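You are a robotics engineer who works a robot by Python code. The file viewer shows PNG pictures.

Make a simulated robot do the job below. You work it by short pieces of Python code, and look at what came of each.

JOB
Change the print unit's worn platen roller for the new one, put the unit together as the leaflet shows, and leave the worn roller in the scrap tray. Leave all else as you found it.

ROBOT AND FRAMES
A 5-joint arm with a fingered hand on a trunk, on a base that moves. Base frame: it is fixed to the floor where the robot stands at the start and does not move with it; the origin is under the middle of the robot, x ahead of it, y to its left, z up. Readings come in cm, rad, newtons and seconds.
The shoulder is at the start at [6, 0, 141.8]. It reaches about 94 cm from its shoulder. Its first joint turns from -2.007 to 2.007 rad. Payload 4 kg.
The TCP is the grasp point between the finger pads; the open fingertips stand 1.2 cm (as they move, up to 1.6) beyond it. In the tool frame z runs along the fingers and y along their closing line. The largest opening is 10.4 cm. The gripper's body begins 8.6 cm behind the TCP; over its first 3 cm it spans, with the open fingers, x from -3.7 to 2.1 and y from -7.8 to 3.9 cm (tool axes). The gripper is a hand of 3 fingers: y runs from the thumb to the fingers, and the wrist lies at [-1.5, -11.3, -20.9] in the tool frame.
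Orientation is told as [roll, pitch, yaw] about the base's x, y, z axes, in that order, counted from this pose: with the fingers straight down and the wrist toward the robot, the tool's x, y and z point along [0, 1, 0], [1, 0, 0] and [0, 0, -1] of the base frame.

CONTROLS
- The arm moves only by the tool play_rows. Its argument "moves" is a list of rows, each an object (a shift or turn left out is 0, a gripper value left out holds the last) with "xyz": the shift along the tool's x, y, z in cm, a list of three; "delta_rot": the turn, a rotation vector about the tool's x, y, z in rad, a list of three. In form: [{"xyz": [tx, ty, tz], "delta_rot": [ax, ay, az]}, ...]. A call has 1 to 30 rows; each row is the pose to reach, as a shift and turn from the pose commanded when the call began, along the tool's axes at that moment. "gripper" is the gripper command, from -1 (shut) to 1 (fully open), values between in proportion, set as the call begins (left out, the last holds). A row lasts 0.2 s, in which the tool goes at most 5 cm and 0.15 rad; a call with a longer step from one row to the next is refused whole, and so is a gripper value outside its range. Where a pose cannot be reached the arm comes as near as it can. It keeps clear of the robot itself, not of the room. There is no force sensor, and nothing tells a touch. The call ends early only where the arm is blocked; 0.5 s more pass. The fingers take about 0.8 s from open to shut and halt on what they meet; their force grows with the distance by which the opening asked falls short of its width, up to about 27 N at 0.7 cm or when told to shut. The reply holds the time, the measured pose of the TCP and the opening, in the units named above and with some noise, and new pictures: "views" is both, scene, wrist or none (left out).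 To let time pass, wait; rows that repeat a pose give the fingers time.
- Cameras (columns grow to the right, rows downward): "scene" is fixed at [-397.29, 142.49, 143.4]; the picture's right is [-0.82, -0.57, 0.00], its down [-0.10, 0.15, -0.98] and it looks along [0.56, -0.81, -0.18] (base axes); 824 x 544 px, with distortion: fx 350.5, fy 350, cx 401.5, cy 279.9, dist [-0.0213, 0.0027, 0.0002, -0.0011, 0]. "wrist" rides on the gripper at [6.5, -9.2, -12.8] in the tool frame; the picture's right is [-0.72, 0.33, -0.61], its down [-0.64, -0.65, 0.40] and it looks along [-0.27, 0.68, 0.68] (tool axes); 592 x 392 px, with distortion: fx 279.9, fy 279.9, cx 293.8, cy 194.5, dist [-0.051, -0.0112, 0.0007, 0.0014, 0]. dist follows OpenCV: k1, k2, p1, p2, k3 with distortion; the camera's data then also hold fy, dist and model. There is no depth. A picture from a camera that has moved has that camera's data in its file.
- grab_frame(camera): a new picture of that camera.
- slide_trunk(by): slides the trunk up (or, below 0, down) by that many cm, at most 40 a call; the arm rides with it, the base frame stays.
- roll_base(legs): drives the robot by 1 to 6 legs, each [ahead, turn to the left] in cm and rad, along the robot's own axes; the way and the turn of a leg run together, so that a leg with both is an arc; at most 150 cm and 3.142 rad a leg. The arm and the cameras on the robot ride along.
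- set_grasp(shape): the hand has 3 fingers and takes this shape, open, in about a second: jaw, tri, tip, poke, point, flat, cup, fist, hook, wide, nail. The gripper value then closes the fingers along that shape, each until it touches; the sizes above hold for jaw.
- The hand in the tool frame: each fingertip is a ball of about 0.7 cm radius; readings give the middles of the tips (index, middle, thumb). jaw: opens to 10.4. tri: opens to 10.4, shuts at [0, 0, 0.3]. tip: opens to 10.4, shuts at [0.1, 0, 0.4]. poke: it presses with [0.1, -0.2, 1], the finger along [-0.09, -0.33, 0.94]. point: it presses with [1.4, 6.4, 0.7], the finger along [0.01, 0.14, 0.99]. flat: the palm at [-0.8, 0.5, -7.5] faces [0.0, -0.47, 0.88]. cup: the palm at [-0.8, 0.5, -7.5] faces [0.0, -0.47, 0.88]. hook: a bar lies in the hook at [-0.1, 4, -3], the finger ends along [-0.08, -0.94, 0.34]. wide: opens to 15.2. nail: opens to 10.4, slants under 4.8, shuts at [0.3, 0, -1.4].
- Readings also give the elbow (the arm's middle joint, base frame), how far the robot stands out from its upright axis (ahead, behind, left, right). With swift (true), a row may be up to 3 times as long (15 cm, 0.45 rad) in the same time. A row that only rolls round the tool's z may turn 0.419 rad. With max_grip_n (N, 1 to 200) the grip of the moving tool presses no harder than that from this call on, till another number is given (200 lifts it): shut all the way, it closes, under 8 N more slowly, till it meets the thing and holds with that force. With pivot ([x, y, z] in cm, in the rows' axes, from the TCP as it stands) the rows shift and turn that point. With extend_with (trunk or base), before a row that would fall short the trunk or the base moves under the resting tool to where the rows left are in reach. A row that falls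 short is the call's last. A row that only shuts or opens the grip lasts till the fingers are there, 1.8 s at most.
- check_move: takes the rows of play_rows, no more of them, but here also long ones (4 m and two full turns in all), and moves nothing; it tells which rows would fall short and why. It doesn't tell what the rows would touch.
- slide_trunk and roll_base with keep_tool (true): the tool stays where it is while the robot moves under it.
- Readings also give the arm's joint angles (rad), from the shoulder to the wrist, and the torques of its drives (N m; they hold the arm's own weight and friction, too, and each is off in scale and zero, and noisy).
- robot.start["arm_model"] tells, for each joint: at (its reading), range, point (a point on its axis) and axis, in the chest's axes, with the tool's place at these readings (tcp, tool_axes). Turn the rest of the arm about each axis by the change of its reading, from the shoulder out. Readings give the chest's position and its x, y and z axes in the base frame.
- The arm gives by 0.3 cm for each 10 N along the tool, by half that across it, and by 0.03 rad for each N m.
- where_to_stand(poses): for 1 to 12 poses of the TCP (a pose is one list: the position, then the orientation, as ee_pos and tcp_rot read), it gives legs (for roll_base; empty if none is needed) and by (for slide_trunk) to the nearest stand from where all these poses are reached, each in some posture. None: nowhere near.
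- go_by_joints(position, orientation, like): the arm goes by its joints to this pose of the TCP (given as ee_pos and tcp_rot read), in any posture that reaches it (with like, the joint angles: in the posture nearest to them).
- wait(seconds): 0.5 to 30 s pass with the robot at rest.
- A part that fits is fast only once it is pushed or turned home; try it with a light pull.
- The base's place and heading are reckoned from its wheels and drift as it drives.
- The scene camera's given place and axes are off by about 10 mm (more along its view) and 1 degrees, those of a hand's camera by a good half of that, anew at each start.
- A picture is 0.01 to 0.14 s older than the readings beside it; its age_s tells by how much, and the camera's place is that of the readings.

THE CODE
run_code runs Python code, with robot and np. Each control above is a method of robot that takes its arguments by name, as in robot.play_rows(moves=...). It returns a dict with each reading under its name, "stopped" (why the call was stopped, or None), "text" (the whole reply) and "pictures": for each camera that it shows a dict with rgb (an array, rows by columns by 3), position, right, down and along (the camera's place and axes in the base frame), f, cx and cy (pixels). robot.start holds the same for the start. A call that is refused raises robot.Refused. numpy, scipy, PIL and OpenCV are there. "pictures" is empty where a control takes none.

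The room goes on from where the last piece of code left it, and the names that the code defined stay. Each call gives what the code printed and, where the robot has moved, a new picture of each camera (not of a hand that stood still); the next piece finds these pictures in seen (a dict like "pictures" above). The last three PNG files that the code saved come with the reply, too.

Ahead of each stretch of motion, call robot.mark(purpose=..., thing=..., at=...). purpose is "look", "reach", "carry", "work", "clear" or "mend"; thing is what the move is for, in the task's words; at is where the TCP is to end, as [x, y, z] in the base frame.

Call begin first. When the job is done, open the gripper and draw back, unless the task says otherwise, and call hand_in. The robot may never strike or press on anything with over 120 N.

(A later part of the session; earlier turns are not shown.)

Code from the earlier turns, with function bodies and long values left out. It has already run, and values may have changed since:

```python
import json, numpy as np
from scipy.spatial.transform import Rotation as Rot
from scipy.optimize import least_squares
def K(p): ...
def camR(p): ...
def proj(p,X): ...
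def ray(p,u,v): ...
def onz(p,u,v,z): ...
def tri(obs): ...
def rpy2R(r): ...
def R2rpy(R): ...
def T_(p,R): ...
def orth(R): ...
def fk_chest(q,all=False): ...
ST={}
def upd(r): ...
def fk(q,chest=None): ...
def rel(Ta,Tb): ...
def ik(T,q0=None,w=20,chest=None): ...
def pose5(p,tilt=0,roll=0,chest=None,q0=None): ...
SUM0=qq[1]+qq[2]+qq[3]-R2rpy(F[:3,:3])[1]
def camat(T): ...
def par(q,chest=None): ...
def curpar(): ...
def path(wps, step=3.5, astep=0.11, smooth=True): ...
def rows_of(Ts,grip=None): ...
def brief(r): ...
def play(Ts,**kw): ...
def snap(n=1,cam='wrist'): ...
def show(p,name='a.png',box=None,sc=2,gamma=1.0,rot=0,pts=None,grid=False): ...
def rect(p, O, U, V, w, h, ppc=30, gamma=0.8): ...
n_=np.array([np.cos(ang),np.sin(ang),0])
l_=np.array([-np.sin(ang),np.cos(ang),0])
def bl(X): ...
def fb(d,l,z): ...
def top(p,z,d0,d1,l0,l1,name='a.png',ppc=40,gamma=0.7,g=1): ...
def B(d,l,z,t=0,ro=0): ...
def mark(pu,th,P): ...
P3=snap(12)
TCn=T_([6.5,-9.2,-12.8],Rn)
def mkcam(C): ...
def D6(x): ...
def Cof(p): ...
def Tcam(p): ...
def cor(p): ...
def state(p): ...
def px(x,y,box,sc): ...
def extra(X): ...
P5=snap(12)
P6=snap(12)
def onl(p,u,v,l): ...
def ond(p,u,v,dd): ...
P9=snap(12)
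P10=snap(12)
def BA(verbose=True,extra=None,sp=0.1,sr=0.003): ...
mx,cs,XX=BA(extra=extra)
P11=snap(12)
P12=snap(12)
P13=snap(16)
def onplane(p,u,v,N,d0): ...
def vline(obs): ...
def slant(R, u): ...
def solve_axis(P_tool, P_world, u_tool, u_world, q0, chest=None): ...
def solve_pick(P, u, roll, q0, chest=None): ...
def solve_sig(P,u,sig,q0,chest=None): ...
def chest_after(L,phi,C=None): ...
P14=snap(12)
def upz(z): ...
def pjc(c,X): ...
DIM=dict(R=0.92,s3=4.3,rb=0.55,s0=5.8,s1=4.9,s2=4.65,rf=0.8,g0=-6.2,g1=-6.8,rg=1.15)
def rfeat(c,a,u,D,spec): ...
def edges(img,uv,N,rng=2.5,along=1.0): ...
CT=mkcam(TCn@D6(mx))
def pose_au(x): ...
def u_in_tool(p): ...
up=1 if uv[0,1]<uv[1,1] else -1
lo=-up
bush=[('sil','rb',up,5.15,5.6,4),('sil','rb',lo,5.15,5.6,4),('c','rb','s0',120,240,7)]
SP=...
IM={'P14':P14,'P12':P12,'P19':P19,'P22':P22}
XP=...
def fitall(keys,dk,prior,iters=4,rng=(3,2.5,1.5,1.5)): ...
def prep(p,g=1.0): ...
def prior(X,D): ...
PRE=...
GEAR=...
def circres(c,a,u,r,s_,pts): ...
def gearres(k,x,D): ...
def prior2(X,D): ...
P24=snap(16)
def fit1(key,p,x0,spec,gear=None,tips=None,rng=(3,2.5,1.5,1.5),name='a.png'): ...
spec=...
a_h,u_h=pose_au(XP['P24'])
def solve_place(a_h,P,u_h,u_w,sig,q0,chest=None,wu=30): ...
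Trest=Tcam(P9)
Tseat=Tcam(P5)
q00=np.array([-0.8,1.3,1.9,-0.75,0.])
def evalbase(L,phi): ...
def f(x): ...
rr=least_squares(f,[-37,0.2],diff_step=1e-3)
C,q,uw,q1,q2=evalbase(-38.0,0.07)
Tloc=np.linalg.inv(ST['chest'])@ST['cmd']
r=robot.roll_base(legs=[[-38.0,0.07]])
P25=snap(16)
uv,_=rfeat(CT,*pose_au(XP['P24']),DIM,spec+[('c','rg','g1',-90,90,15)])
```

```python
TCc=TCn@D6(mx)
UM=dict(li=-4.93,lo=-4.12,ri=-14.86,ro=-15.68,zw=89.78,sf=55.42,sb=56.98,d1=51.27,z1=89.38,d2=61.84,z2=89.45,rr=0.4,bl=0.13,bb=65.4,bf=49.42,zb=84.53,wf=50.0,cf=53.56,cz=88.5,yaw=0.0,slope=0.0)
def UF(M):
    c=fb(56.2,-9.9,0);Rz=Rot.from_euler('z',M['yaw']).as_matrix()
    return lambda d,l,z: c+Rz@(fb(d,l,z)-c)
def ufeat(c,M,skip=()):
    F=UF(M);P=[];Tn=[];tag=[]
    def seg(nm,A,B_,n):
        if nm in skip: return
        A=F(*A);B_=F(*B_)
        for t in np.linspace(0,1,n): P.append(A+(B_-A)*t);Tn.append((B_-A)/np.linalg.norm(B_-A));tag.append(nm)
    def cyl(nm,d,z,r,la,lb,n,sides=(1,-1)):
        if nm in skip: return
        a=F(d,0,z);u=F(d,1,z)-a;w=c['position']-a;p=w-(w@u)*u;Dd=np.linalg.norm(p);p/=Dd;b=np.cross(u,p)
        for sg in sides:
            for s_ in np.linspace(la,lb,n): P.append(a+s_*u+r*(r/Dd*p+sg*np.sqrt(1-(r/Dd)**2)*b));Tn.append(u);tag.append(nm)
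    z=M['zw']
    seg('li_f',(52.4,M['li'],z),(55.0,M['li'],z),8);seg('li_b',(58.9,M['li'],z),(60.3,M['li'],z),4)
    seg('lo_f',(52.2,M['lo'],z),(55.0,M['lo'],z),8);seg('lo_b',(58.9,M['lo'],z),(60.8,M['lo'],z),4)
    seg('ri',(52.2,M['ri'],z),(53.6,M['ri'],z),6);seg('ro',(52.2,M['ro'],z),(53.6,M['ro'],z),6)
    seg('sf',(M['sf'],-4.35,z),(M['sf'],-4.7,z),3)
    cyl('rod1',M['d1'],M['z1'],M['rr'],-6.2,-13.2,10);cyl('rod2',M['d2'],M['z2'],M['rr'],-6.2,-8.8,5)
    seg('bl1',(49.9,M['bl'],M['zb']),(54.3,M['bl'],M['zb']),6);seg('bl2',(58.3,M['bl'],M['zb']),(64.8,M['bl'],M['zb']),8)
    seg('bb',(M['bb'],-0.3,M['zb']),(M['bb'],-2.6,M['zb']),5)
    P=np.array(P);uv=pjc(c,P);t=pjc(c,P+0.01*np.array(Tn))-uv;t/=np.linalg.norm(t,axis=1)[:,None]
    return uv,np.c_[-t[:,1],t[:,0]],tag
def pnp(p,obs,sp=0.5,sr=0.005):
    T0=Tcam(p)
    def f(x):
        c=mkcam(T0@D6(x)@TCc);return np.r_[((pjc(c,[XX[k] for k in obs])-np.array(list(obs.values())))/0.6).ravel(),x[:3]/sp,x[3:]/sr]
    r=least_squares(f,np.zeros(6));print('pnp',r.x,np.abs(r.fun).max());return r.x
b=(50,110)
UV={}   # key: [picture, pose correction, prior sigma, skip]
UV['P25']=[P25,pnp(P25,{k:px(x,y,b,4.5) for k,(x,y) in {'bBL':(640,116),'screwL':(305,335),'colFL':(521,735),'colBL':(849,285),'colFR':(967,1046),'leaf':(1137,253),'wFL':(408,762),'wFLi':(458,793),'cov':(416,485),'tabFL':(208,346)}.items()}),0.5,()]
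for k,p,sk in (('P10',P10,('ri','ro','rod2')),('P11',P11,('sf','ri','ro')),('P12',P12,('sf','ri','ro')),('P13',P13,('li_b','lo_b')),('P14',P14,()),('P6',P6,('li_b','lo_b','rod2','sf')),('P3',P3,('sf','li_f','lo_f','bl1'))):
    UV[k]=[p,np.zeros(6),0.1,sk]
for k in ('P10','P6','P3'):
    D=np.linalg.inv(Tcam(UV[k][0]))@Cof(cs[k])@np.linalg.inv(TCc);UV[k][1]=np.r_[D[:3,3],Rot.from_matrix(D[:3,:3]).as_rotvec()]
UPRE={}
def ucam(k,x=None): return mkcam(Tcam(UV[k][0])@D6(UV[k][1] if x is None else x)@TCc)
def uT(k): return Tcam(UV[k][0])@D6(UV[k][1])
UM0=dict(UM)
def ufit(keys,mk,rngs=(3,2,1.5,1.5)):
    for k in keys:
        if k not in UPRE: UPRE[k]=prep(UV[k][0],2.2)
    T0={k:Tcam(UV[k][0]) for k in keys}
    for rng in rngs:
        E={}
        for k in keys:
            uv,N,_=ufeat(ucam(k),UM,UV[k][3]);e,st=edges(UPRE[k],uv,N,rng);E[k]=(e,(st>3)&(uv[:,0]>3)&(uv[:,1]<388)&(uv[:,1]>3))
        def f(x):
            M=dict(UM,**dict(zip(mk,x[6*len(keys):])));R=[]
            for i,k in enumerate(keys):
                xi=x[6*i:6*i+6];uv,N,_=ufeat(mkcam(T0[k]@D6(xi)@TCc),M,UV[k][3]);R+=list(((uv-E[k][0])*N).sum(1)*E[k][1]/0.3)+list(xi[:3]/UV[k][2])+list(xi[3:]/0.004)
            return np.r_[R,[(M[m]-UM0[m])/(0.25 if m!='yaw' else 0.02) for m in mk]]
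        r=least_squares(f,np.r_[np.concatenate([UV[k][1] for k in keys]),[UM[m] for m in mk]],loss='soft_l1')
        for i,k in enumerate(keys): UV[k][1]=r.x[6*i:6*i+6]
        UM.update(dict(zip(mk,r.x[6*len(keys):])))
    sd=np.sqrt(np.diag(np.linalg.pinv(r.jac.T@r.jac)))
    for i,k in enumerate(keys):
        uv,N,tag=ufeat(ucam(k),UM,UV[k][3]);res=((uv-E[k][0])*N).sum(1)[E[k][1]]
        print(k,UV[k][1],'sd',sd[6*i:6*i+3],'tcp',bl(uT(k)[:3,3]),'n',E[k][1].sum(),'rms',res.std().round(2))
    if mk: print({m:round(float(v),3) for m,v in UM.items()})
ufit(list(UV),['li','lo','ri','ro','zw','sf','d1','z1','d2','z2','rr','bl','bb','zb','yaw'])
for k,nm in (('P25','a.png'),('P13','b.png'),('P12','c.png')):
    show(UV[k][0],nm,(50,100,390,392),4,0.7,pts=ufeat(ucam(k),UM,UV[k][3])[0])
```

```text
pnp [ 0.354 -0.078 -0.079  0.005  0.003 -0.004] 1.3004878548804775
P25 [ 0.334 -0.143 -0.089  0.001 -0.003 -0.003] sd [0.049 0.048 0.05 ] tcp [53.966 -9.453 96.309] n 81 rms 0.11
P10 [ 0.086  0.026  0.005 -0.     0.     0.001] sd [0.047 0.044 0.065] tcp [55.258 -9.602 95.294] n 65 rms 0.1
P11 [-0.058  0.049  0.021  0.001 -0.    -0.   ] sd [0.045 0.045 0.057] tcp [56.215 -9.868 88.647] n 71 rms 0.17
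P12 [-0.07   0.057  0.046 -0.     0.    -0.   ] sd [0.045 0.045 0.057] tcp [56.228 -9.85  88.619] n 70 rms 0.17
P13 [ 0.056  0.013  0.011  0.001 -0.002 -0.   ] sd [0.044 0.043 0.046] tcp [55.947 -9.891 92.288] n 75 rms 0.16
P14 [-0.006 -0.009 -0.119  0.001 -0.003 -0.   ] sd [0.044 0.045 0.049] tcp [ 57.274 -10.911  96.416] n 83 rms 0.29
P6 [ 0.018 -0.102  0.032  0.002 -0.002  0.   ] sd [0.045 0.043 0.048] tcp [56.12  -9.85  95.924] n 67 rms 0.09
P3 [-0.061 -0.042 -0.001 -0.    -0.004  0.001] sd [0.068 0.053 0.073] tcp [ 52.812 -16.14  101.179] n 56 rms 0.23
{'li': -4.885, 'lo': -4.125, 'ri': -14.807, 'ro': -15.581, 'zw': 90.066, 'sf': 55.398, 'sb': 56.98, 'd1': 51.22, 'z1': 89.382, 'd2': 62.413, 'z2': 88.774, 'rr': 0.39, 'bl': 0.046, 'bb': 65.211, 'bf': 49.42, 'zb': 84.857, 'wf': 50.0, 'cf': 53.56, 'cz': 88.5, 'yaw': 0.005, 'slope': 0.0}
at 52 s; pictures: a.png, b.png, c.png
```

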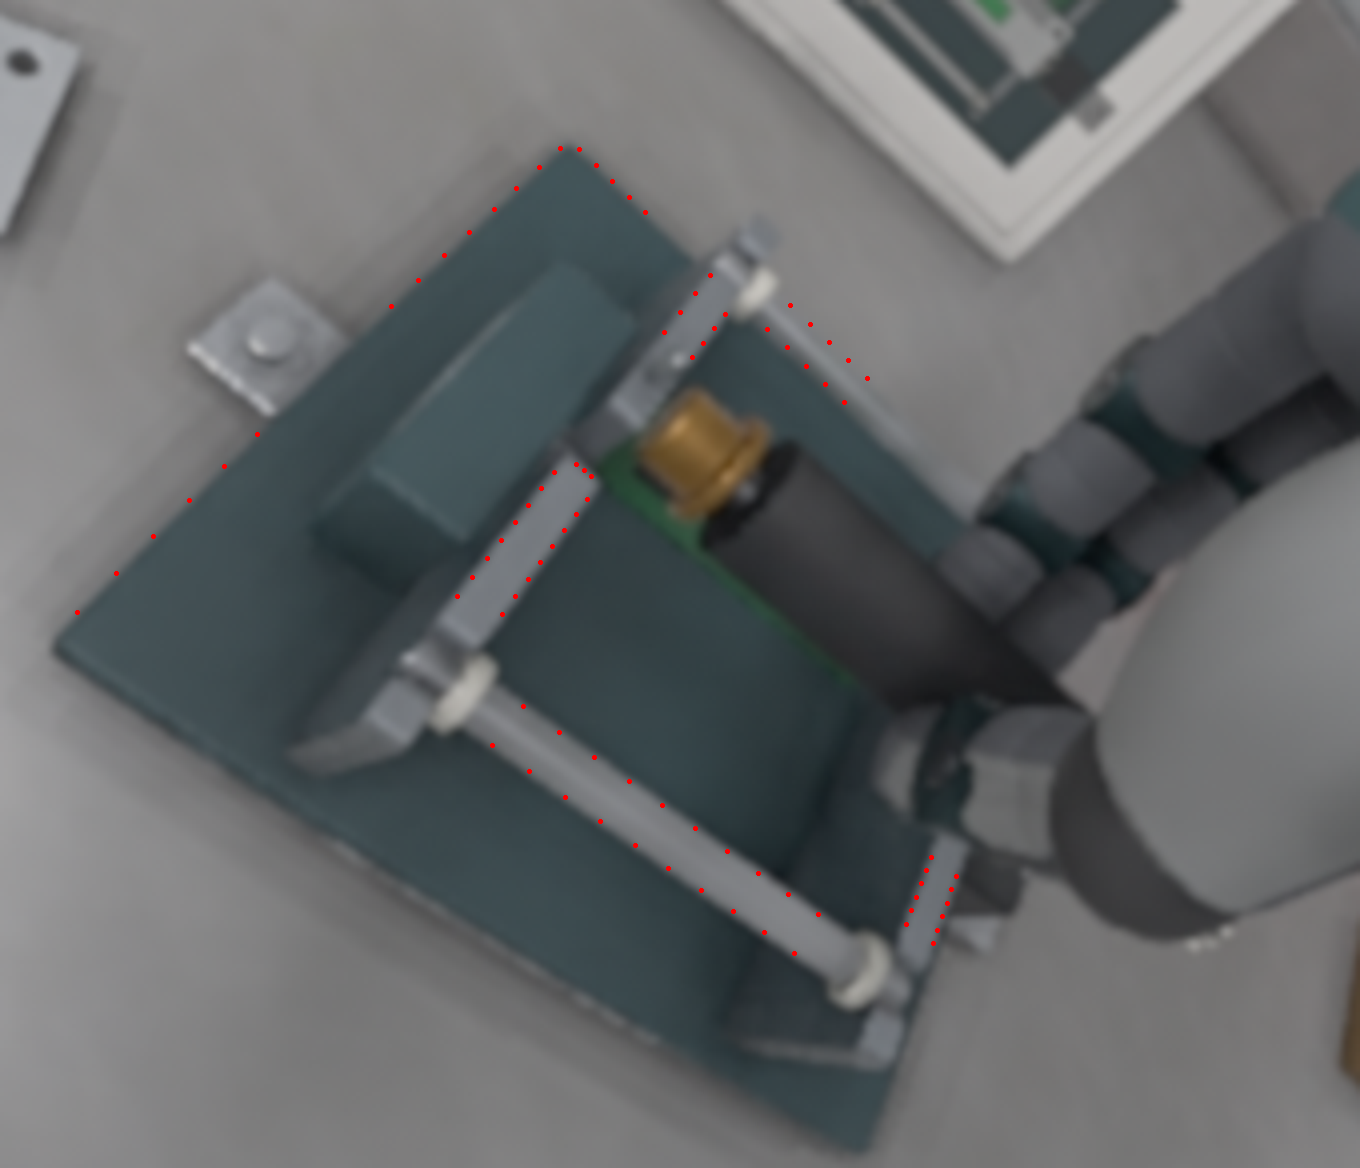

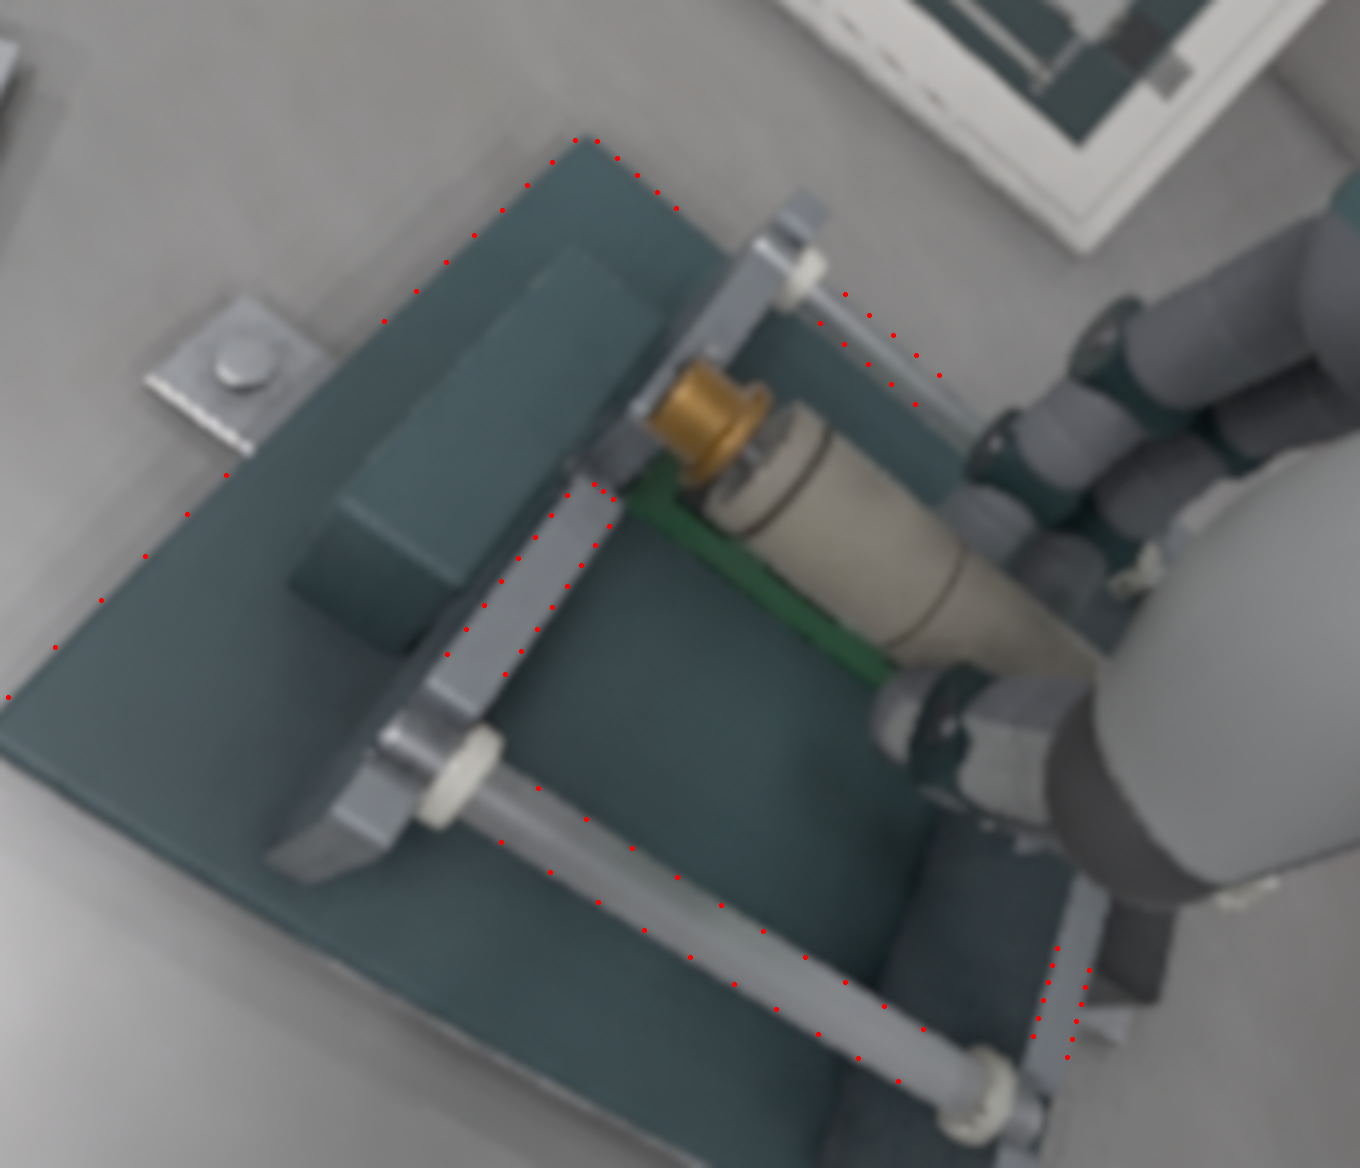

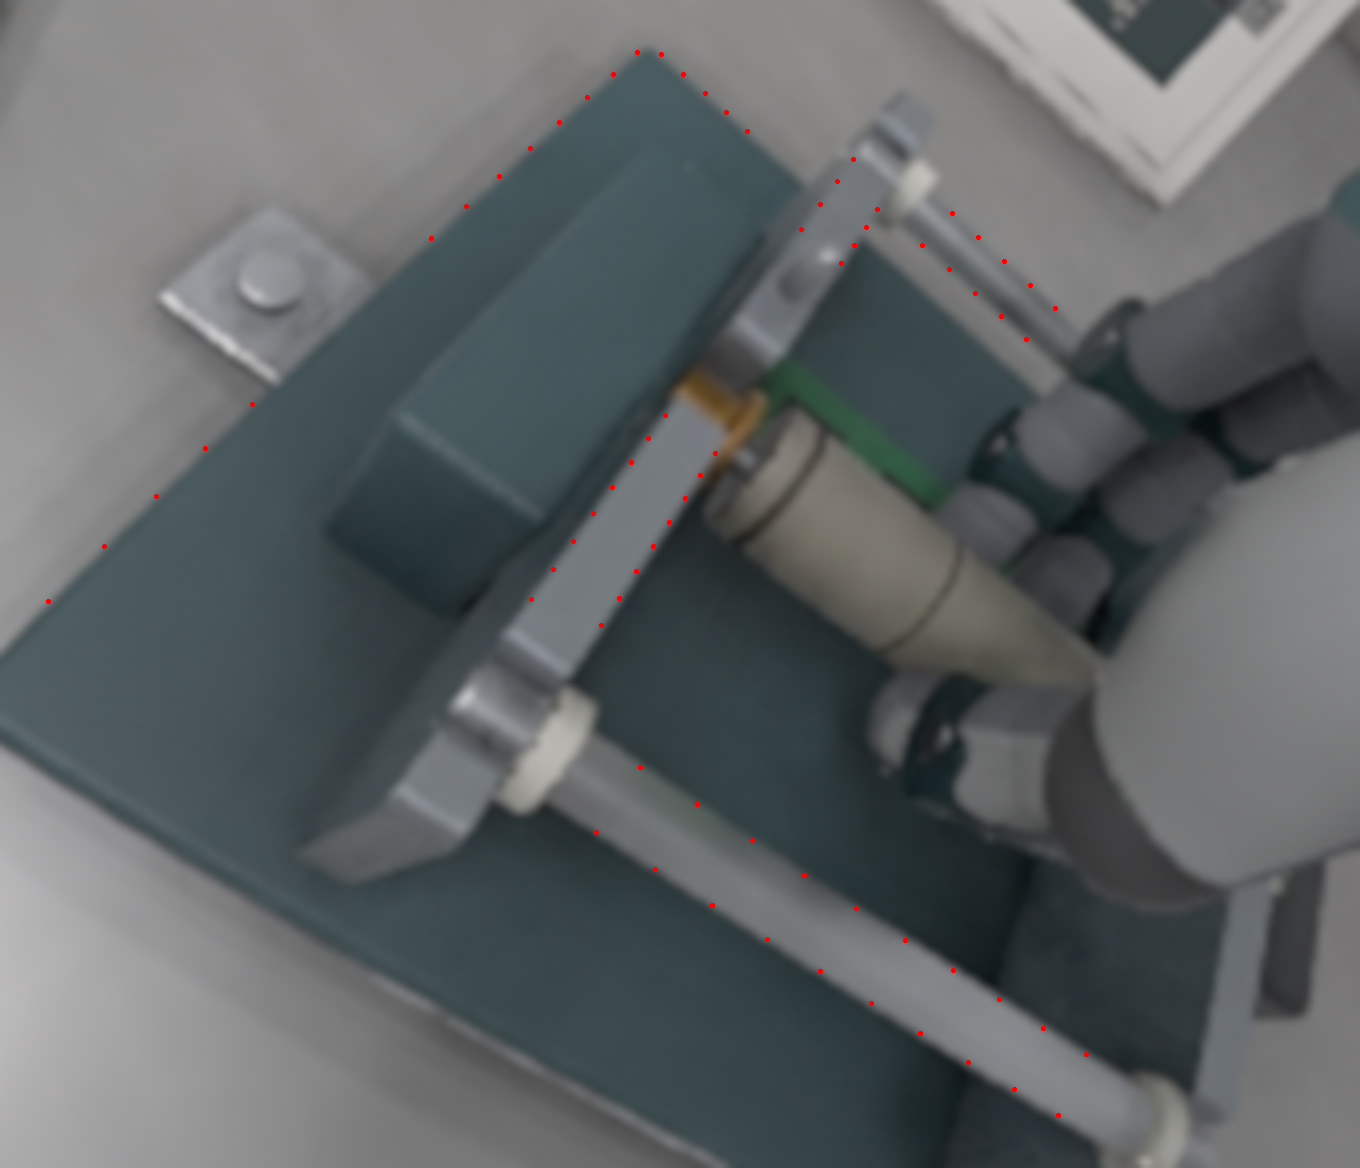

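```python
IM['P11']=P11;PRE['P11']=prep(P11,2.2);SP['P11']=SP['P12'];XP['P11']=XP['P12']+[0.05,0,0,0,0]
fitall(['P11'],[],lambda X,D:[(X['P11'][3]-XP['P12'][3])/0.004,(X['P11'][4]-XP['P12'][4])/0.004,(X['P11'][2]-0.25)/0.05],rng=(2,1.5,1.5,1.5))
for k in ('P11','P12'):
    a,u=pose_au(XP[k]);T=uT(k);print(k,bl((T@np.r_[a,1])[:3]),bl(T[:3,:3]@u))
UL=UF(UM)(56.2,1,0)-UF(UM)(56.2,0,0);print(bl(UL))
fit1('P25',P25,XP['P24'],spec,gear={'g1':[(358,333.5),(353.8,336.3),(349.5,337.5)]},tips=r['fingertips'],rng=(2,1.5,1.5,1.5))
a_h,u_h=pose_au(XP['P25'])
SEAT=fb(56.28,-9.92,88.38)
CH=ST['chest'].copy()
def plan_roller(key,P,tilt=0,uw=None):
    Off=uT(key)@np.linalg.inv(ST['cmd']);Oi=np.linalg.inv(Off)
    q,uw_=solve_place(a_h,(Oi@np.r_[P,1])[:3],u_h,Oi[:3,:3]@(UL if uw is None else uw),tilt,ST['q'],CH)
    T=fk(q,CH);Tu=Off@T;print('q',q,'cmd',bl(T[:3,3]),'dir',bl(Tu[:3,:3]@u_h));return T,q
for t in (-0.1,0,0.1): plan_roller('P25',SEAT+[0,0,3.0],t)
```

```text
P11 [-0.094  0.095  0.289 -0.011  0.001] sd [0.016 0.035 0.05  0.004 0.004] n 22
{'R': 1.007, 's3': 4.278, 'rb': 0.6, 's0': 5.782, 's1': 4.9, 's2': 4.65, 'rf': 0.8, 'g0': -6.301, 'g1': -6.745, 'rg': 0.976, 'Rn': 1.017} rms 0.2457499447462062
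P11 [56.31  -9.962 88.357] [0.001 1.    0.002]
P12 [56.319 -9.973 88.355] [0.001 1.    0.003]
[-0.005  1.     0.   ]
P25 [-0.264 -0.391  0.567  0.    -0.085] sd [0.012 0.03  0.042 0.004 0.007] n 35
{'R': 1.007, 's3': 4.278, 'rb': 0.6, 's0': 5.782, 's1': 4.9, 's2': 4.65, 'rf': 0.8, 'g0': -6.301, 'g1': -6.745, 'rg': 0.976, 'Rn': 1.017} rms 0.2475364310967065
a.u -0.0673786005593081
q [-0.918  1.244  1.863 -0.507 -0.166] cmd [ 57.021 -10.312  91.812] dir [-0.004  1.    -0.003]
q [-0.918  1.262  1.904 -0.657 -0.161] cmd [ 56.977 -10.309  91.848] dir [ 0.002  1.    -0.011]
q [-0.917  1.291  1.935 -0.807 -0.154] cmd [ 56.929 -10.307  91.88 ] dir [ 0.009  1.    -0.018]
at 52 s; pictures: a.png
```

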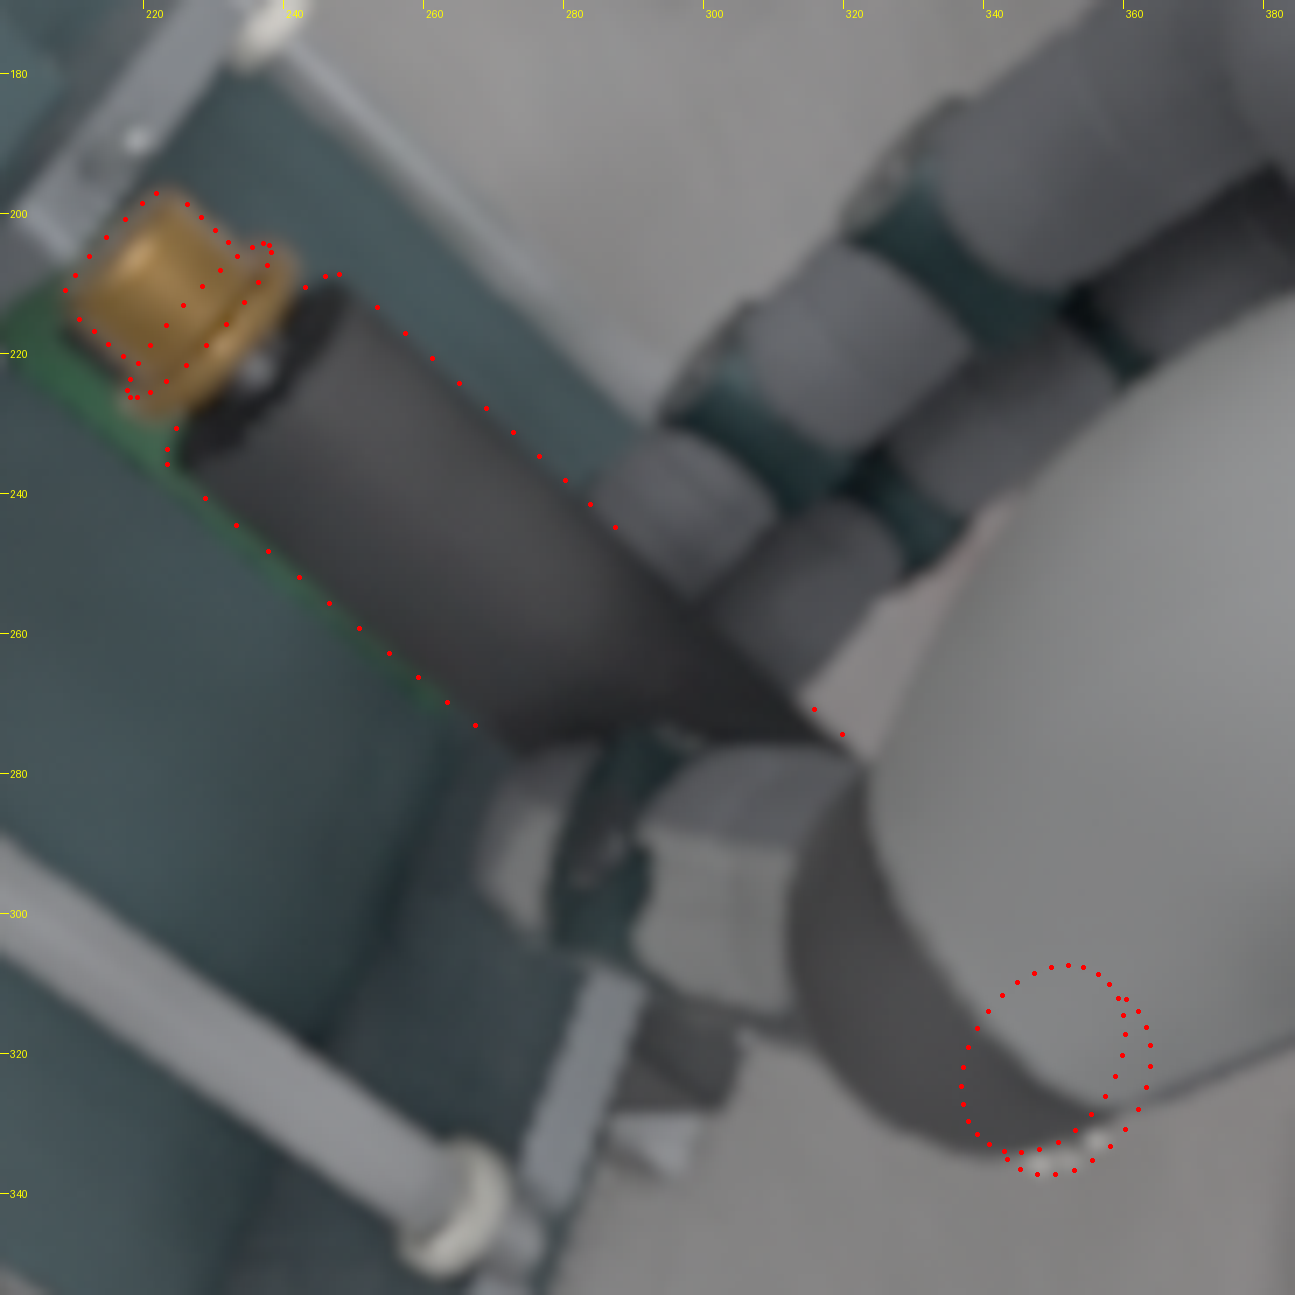

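```python
a_h,u_h=pose_au(0.5*(XP['P24']+XP['P25']))
SEAT=fb(56.27,-9.95,88.36);TILT=-0.05
T1,_=plan_roller('P25',SEAT+[0,0,4.6],TILT);T2,q2=plan_roller('P25',SEAT+[0,0,3.0],TILT)
def slerpT(A,B_,t):
    R=A[:3,:3]@Rot.from_rotvec(t*Rot.from_matrix(A[:3,:3].T@B_[:3,:3]).as_rotvec()).as_matrix();return T_(A[:3,3]+(B_[:3,3]-A[:3,3])*t,R)
mark('carry','new platen roller (into its slots)',T2[:3,3]-[0,0,3])
Tprev=uT('P25')@np.linalg.inv(ST['cmd'])
r=play([slerpT(ST['cmd'],T1,0.5),T1,slerpT(T1,T2,0.6),T2])
def locate(key,p,skip=(),prev=None,sig=0.3):
    x=np.zeros(6) if prev is None else UV[prev][1].copy()
    UV[key]=[p,x,sig,skip];ufit([key],[],rngs=(3.5,2.5,1.5,1.5))
def roller_now(key):
    T=uT(key);c=(T@np.r_[a_h,1])[:3];u=T[:3,:3]@u_h
    print('roller - seat',bl(c-SEAT),'dir',bl(u),'L end',bl(c+5.3*u-SEAT-5.3*UL),'R end',bl(c-5.3*u-SEAT+5.3*UL))
P26=snap(16);state(P26)
locate('P26',P26,('li_b','lo_b'),'P25');roller_now('P26')
uv,_=rfeat(CT,a_h,u_h,DIM,spec+[('c','rg','g1',-90,90,15)])
show(P26,'a.png',(130,110,400,392),5,0.7,pts=np.vstack([ufeat(ucam('P26'),UM,UV['P26'][3])[0],uv]))
```

```text
q [-0.917  1.208  1.921 -0.581 -0.164] cmd [ 57.023 -10.363  93.364] dir [-0.004  1.    -0.002]
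q [-0.917  1.255  1.885 -0.591 -0.164] cmd [ 57.02  -10.361  91.764] dir [-0.004  1.    -0.002]
t 53.3 pos [56.2, 14.42, 91.61] rot [-0.088, 0.062, 0.428] w 1.03 q [-0.925, 1.258, 0.0, 1.878, 0.0, -0.585, -0.161] tau [0.5, -16.71, -1.12, -1.07, -0.08, -0.77, 0.15] stopped None
err base [ 0.018  0.202 -0.154] rot [ 0.003  0.004 -0.004]
pic 26 [ 44.98  17.87 104.27]
cmd [ 57.02  -10.361  91.764] [-0.092  0.059  0.425] 
ee  [ 57.12  -10.184  91.61 ] [-0.088  0.062  0.428] 
cam [ 56.828 -10.011  91.595] [-0.089  0.057  0.427] 
fk  [ 57.114 -10.059  91.55 ] chest [6.28, 3.1, 141.72] tips [[0.2, 1.02, 0.33], [-1.32, 1.08, 0.35], [-0.35, -1.8, 0.31]]
P26 [ 0.308 -0.016 -0.26  -0.002 -0.003 -0.003] sd [0.005 0.006 0.01 ] tcp [56.825 -9.68  91.827] n 77 rms 0.22
roller - seat [ 0.102 -0.025  2.998] dir [-0.006  1.    -0.001] L end [ 0.101 -0.025  2.991] R end [ 0.103 -0.025  3.004]
at 53 s; pictures: scene, wrist, a.png
```

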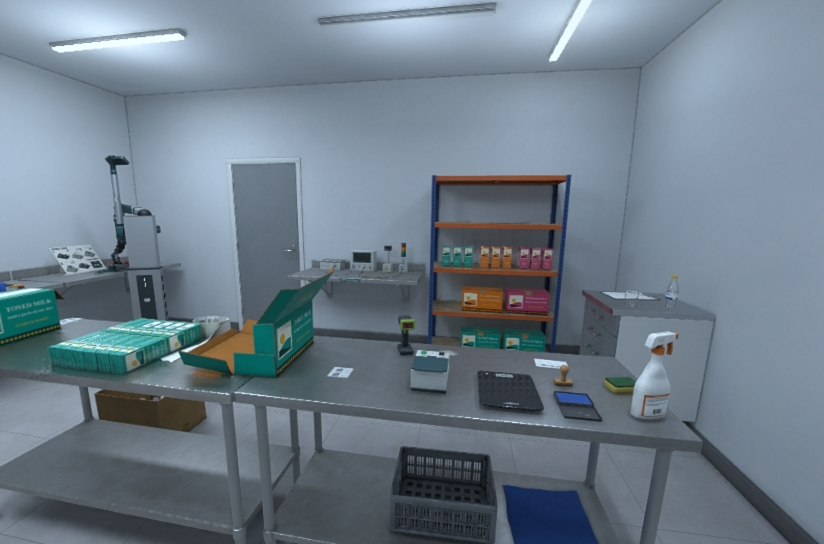

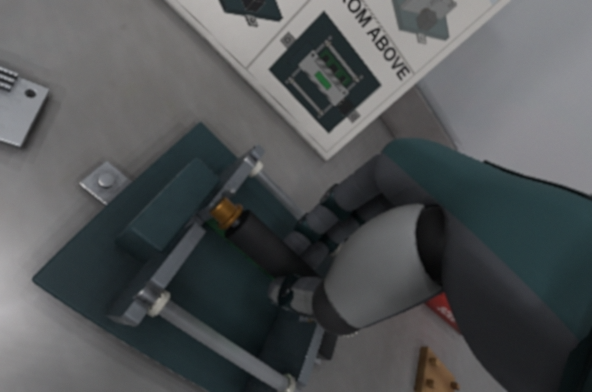

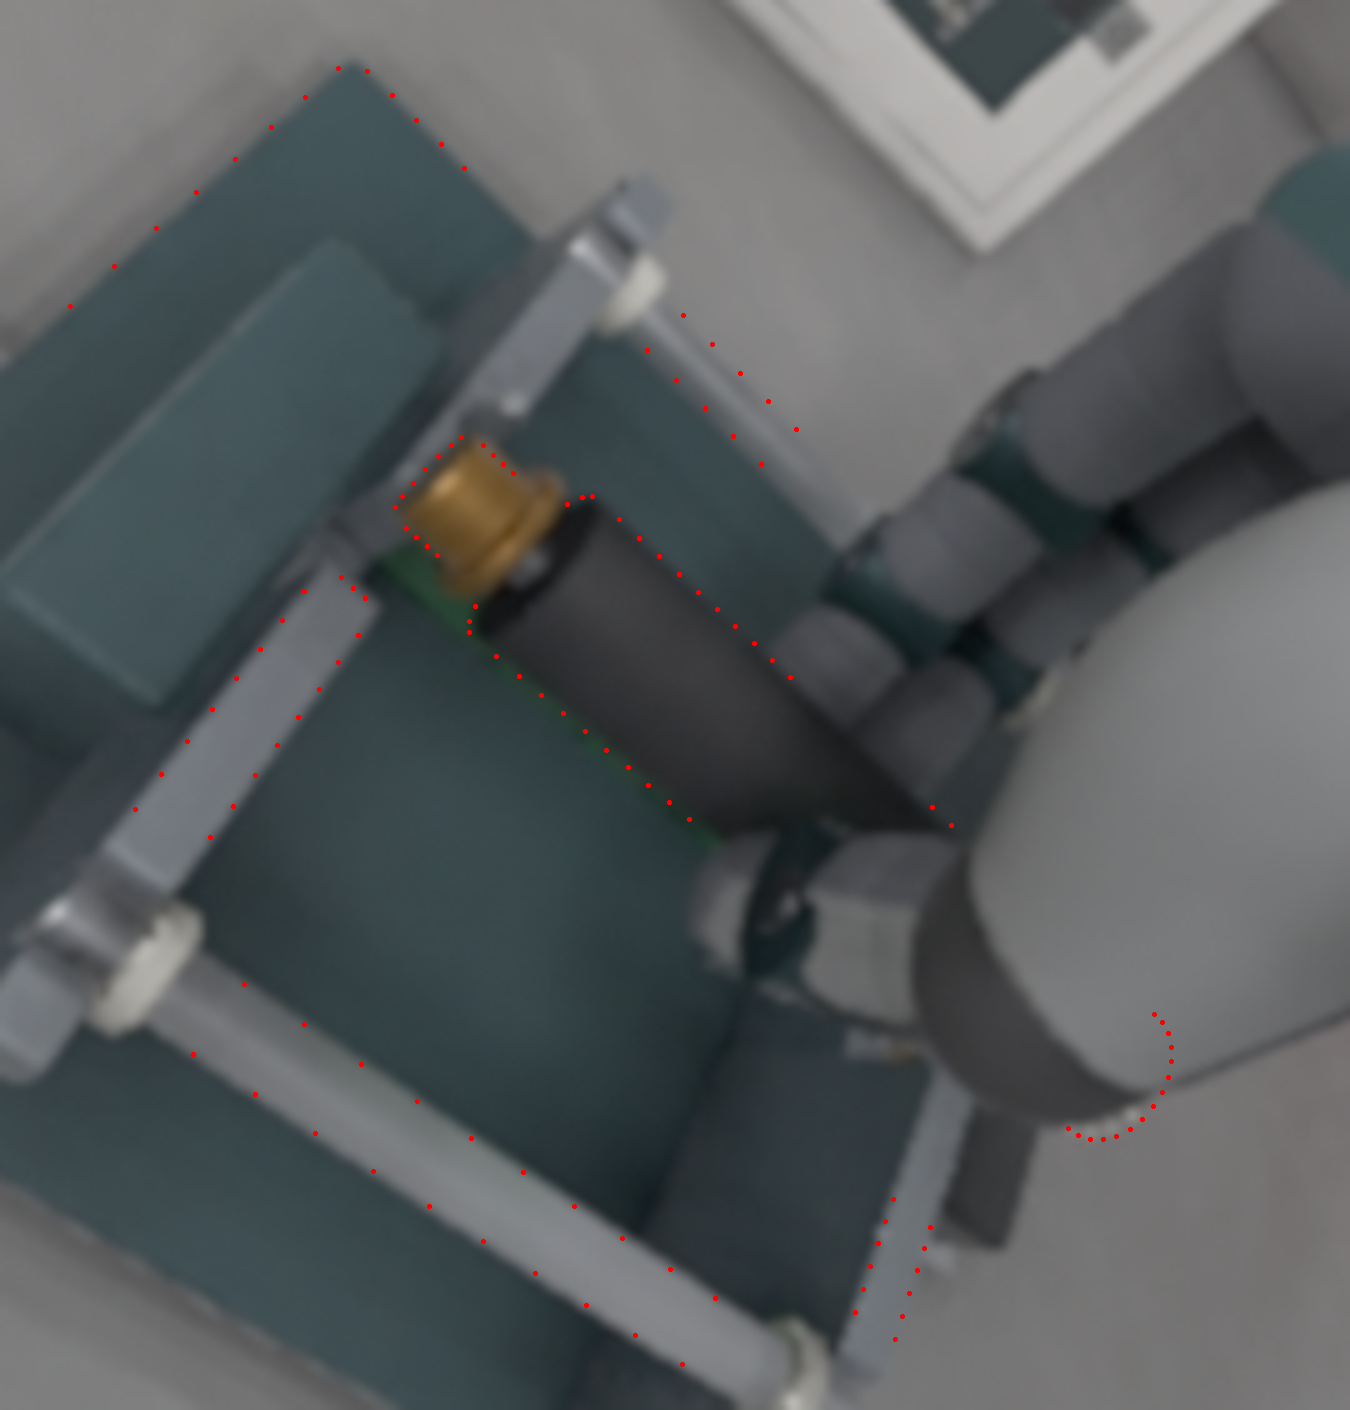

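```python
Ts=[plan_roller('P26',SEAT+[0,0,h],TILT)[0] for h in (2.6,2.25,1.95,1.65)]
r=play(Ts)
P27=snap(16);state(P27)
locate('P27',P27,('li_b','lo_b'),'P26');roller_now('P27')
uv,_=rfeat(CT,a_h,u_h,DIM,spec+[('c','rg','g1',-90,90,15)])
show(P27,'a.png',(130,110,400,392),5,0.7,pts=np.vstack([ufeat(ucam('P27'),UM,UV['P27'][3])[0],uv]))
```

```text
q [-0.917  1.267  1.879 -0.599 -0.163] cmd [ 56.916 -10.335  91.367] dir [-0.005  1.    -0.001]
q [-0.917  1.277  1.871 -0.601 -0.163] cmd [ 56.914 -10.335  91.017] dir [-0.005  1.    -0.001]
q [-0.917  1.286  1.864 -0.603 -0.163] cmd [ 56.913 -10.335  90.717] dir [-0.005  1.    -0.001]
q [-0.917  1.295  1.856 -0.604 -0.163] cmd [ 56.912 -10.335  90.417] dir [-0.005  1.    -0.001]
t 54.4 pos [55.93, 14.32, 90.3] rot [-0.089, 0.059, 0.427] w 1.03 q [-0.923, 1.295, 0.0, 1.855, 0.0, -0.6, -0.161] tau [0.63, -16.15, -0.94, -1.49, -0.16, -0.75, 0.04] stopped None
err base [-0.144  0.124 -0.117] rot [ 0.002  0.002 -0.003]
pic 27 [ 44.88  17.79 102.99]
cmd [ 56.912 -10.335  90.417] [-0.091  0.057  0.424] 
ee  [ 56.833 -10.163  90.3  ] [-0.089  0.059  0.427] 
cam [ 56.727 -10.051  90.337] [-0.091  0.056  0.428] 
fk  [ 56.849 -10.105  90.267] chest [6.26, 3.11, 141.72] tips [[0.2, 1.02, 0.33], [-1.32, 1.08, 0.35], [-0.35, -1.8, 0.31]]
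P27 [ 0.365 -0.143 -0.27   0.001 -0.001 -0.002] sd [0.004 0.004 0.008] tcp [56.598 -9.663 90.58 ] n 79 rms 0.25
roller - seat [-0.126 -0.008  1.752] dir [-0.005  1.    -0.001] L end [-0.125 -0.008  1.745] R end [-0.127 -0.008  1.758]
at 54 s; pictures: scene, wrist, a.png
```

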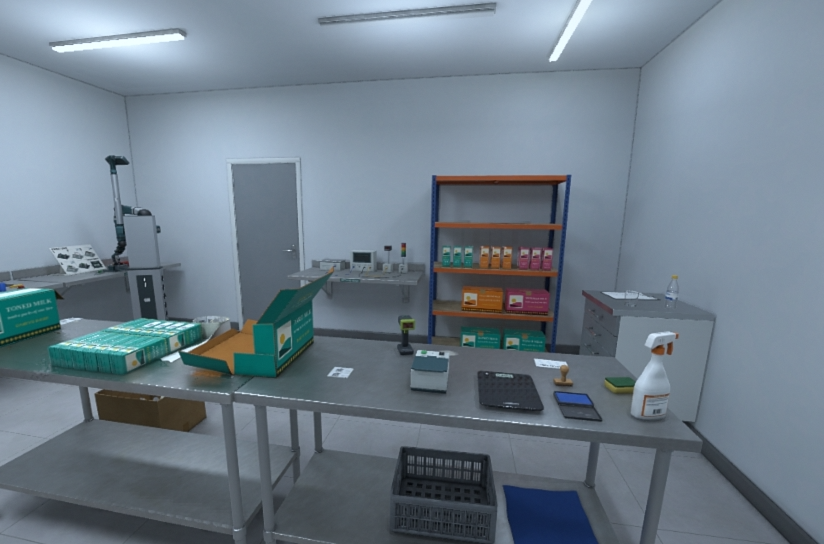

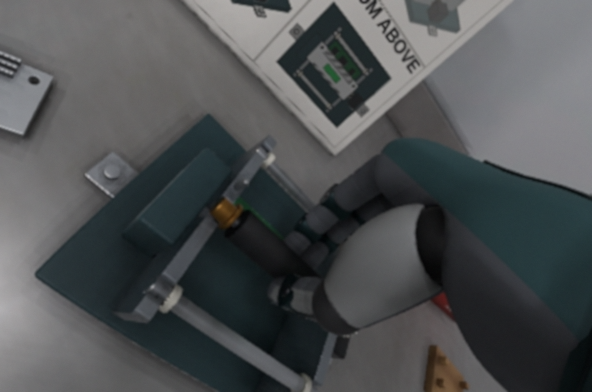

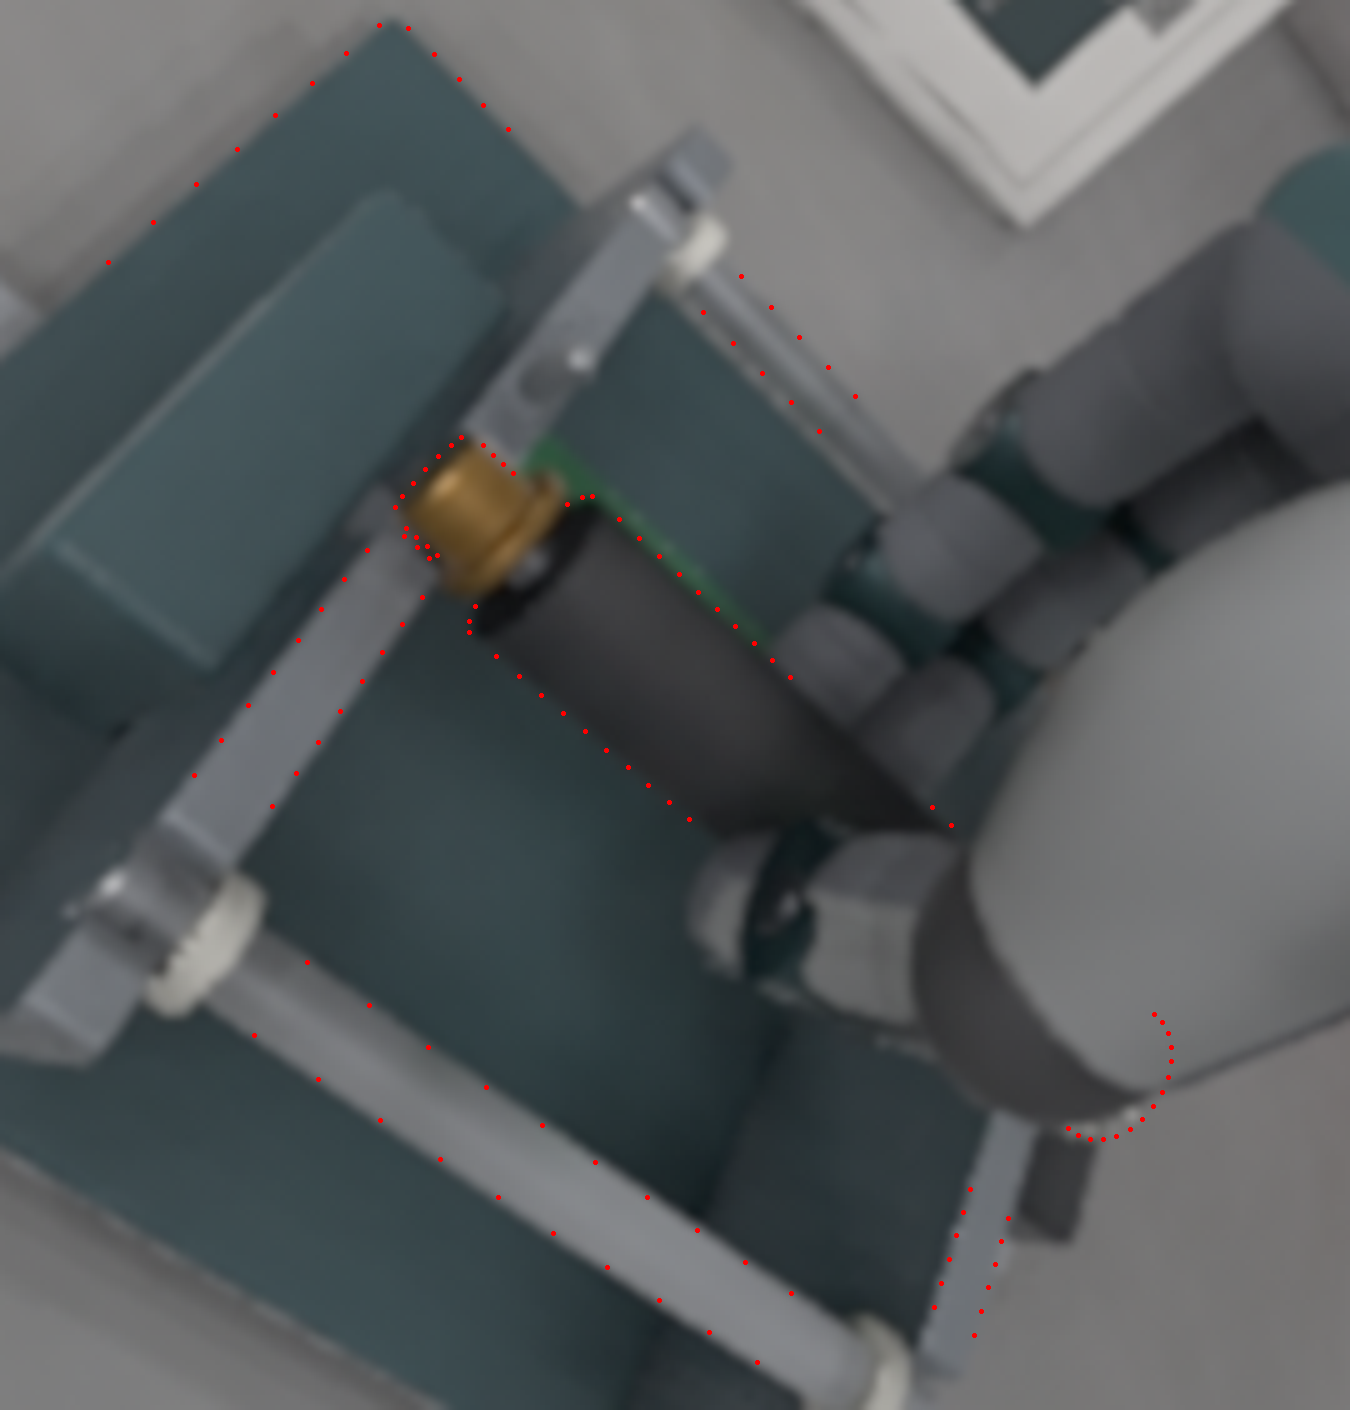

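```python
Ts=[plan_roller('P27',SEAT+[0,0,h]-0.04*n_,TILT)[0] for h in (1.4,1.05,0.7,0.35,0.0)]
r=play(Ts)
P28=snap(16);state(P28)
locate('P28',P28,('sf','ri','ro'),'P27');roller_now('P28')
uv,_=rfeat(CT,a_h,u_h,DIM,spec+[('c','rg','g1',-90,90,15)])
show(P28,'a.png',(130,110,400,392),5,0.7,pts=np.vstack([ufeat(ucam('P28'),UM,UV['P28'][3])[0],uv]))
```

```text
q [-0.918  1.305  1.845 -0.603 -0.163] cmd [ 56.999 -10.328  90.066] dir [-0.005  1.    -0.001]
q [-0.918  1.315  1.836 -0.605 -0.163] cmd [ 56.999 -10.328  89.716] dir [-0.005  1.    -0.001]
q [-0.918  1.326  1.828 -0.606 -0.163] cmd [ 56.999 -10.328  89.366] dir [-0.005  1.    -0.001]
q [-0.918  1.336  1.819 -0.608 -0.163] cmd [ 56.999 -10.328  89.016] dir [-0.005  1.    -0.001]
q [-0.918  1.346  1.81  -0.609 -0.163] cmd [ 56.999 -10.327  88.666] dir [-0.005  1.    -0.001]
t 55.7 pos [55.92, 14.42, 88.69] rot [-0.089, 0.059, 0.427] w 1.03 q [-0.925, 1.342, 0.0, 1.81, 0.0, -0.604, -0.159] tau [0.38, -13.72, -0.98, 0.58, -0.1, 0.08, 0.06] stopped None
err base [-0.229  0.181  0.024] rot [ 0.002  0.002 -0.004]
pic 28 [ 44.96  17.79 101.45]
cmd [ 56.999 -10.327  88.666] [-0.091  0.057  0.424] 
ee  [ 56.865 -10.068  88.69 ] [-0.089  0.059  0.427] 
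cam [ 56.804 -10.072  88.792] [-0.089  0.055  0.428] 
fk  [ 57.043 -10.043  88.683] chest [6.25, 3.09, 141.71] tips [[0.2, 1.02, 0.33], [-1.32, 1.08, 0.35], [-0.35, -1.8, 0.31]]
P28 [ 0.412 -0.08  -0.208  0.002  0.001 -0.002] sd [0.003 0.009 0.024] tcp [56.734 -9.643 88.967] n 72 rms 0.14
roller - seat [0.009 0.014 0.137] dir [-0.005  1.     0.003] L end [0.01  0.014 0.151] R end [0.008 0.014 0.123]
at 56 s; pictures: scene, wrist, a.png
```

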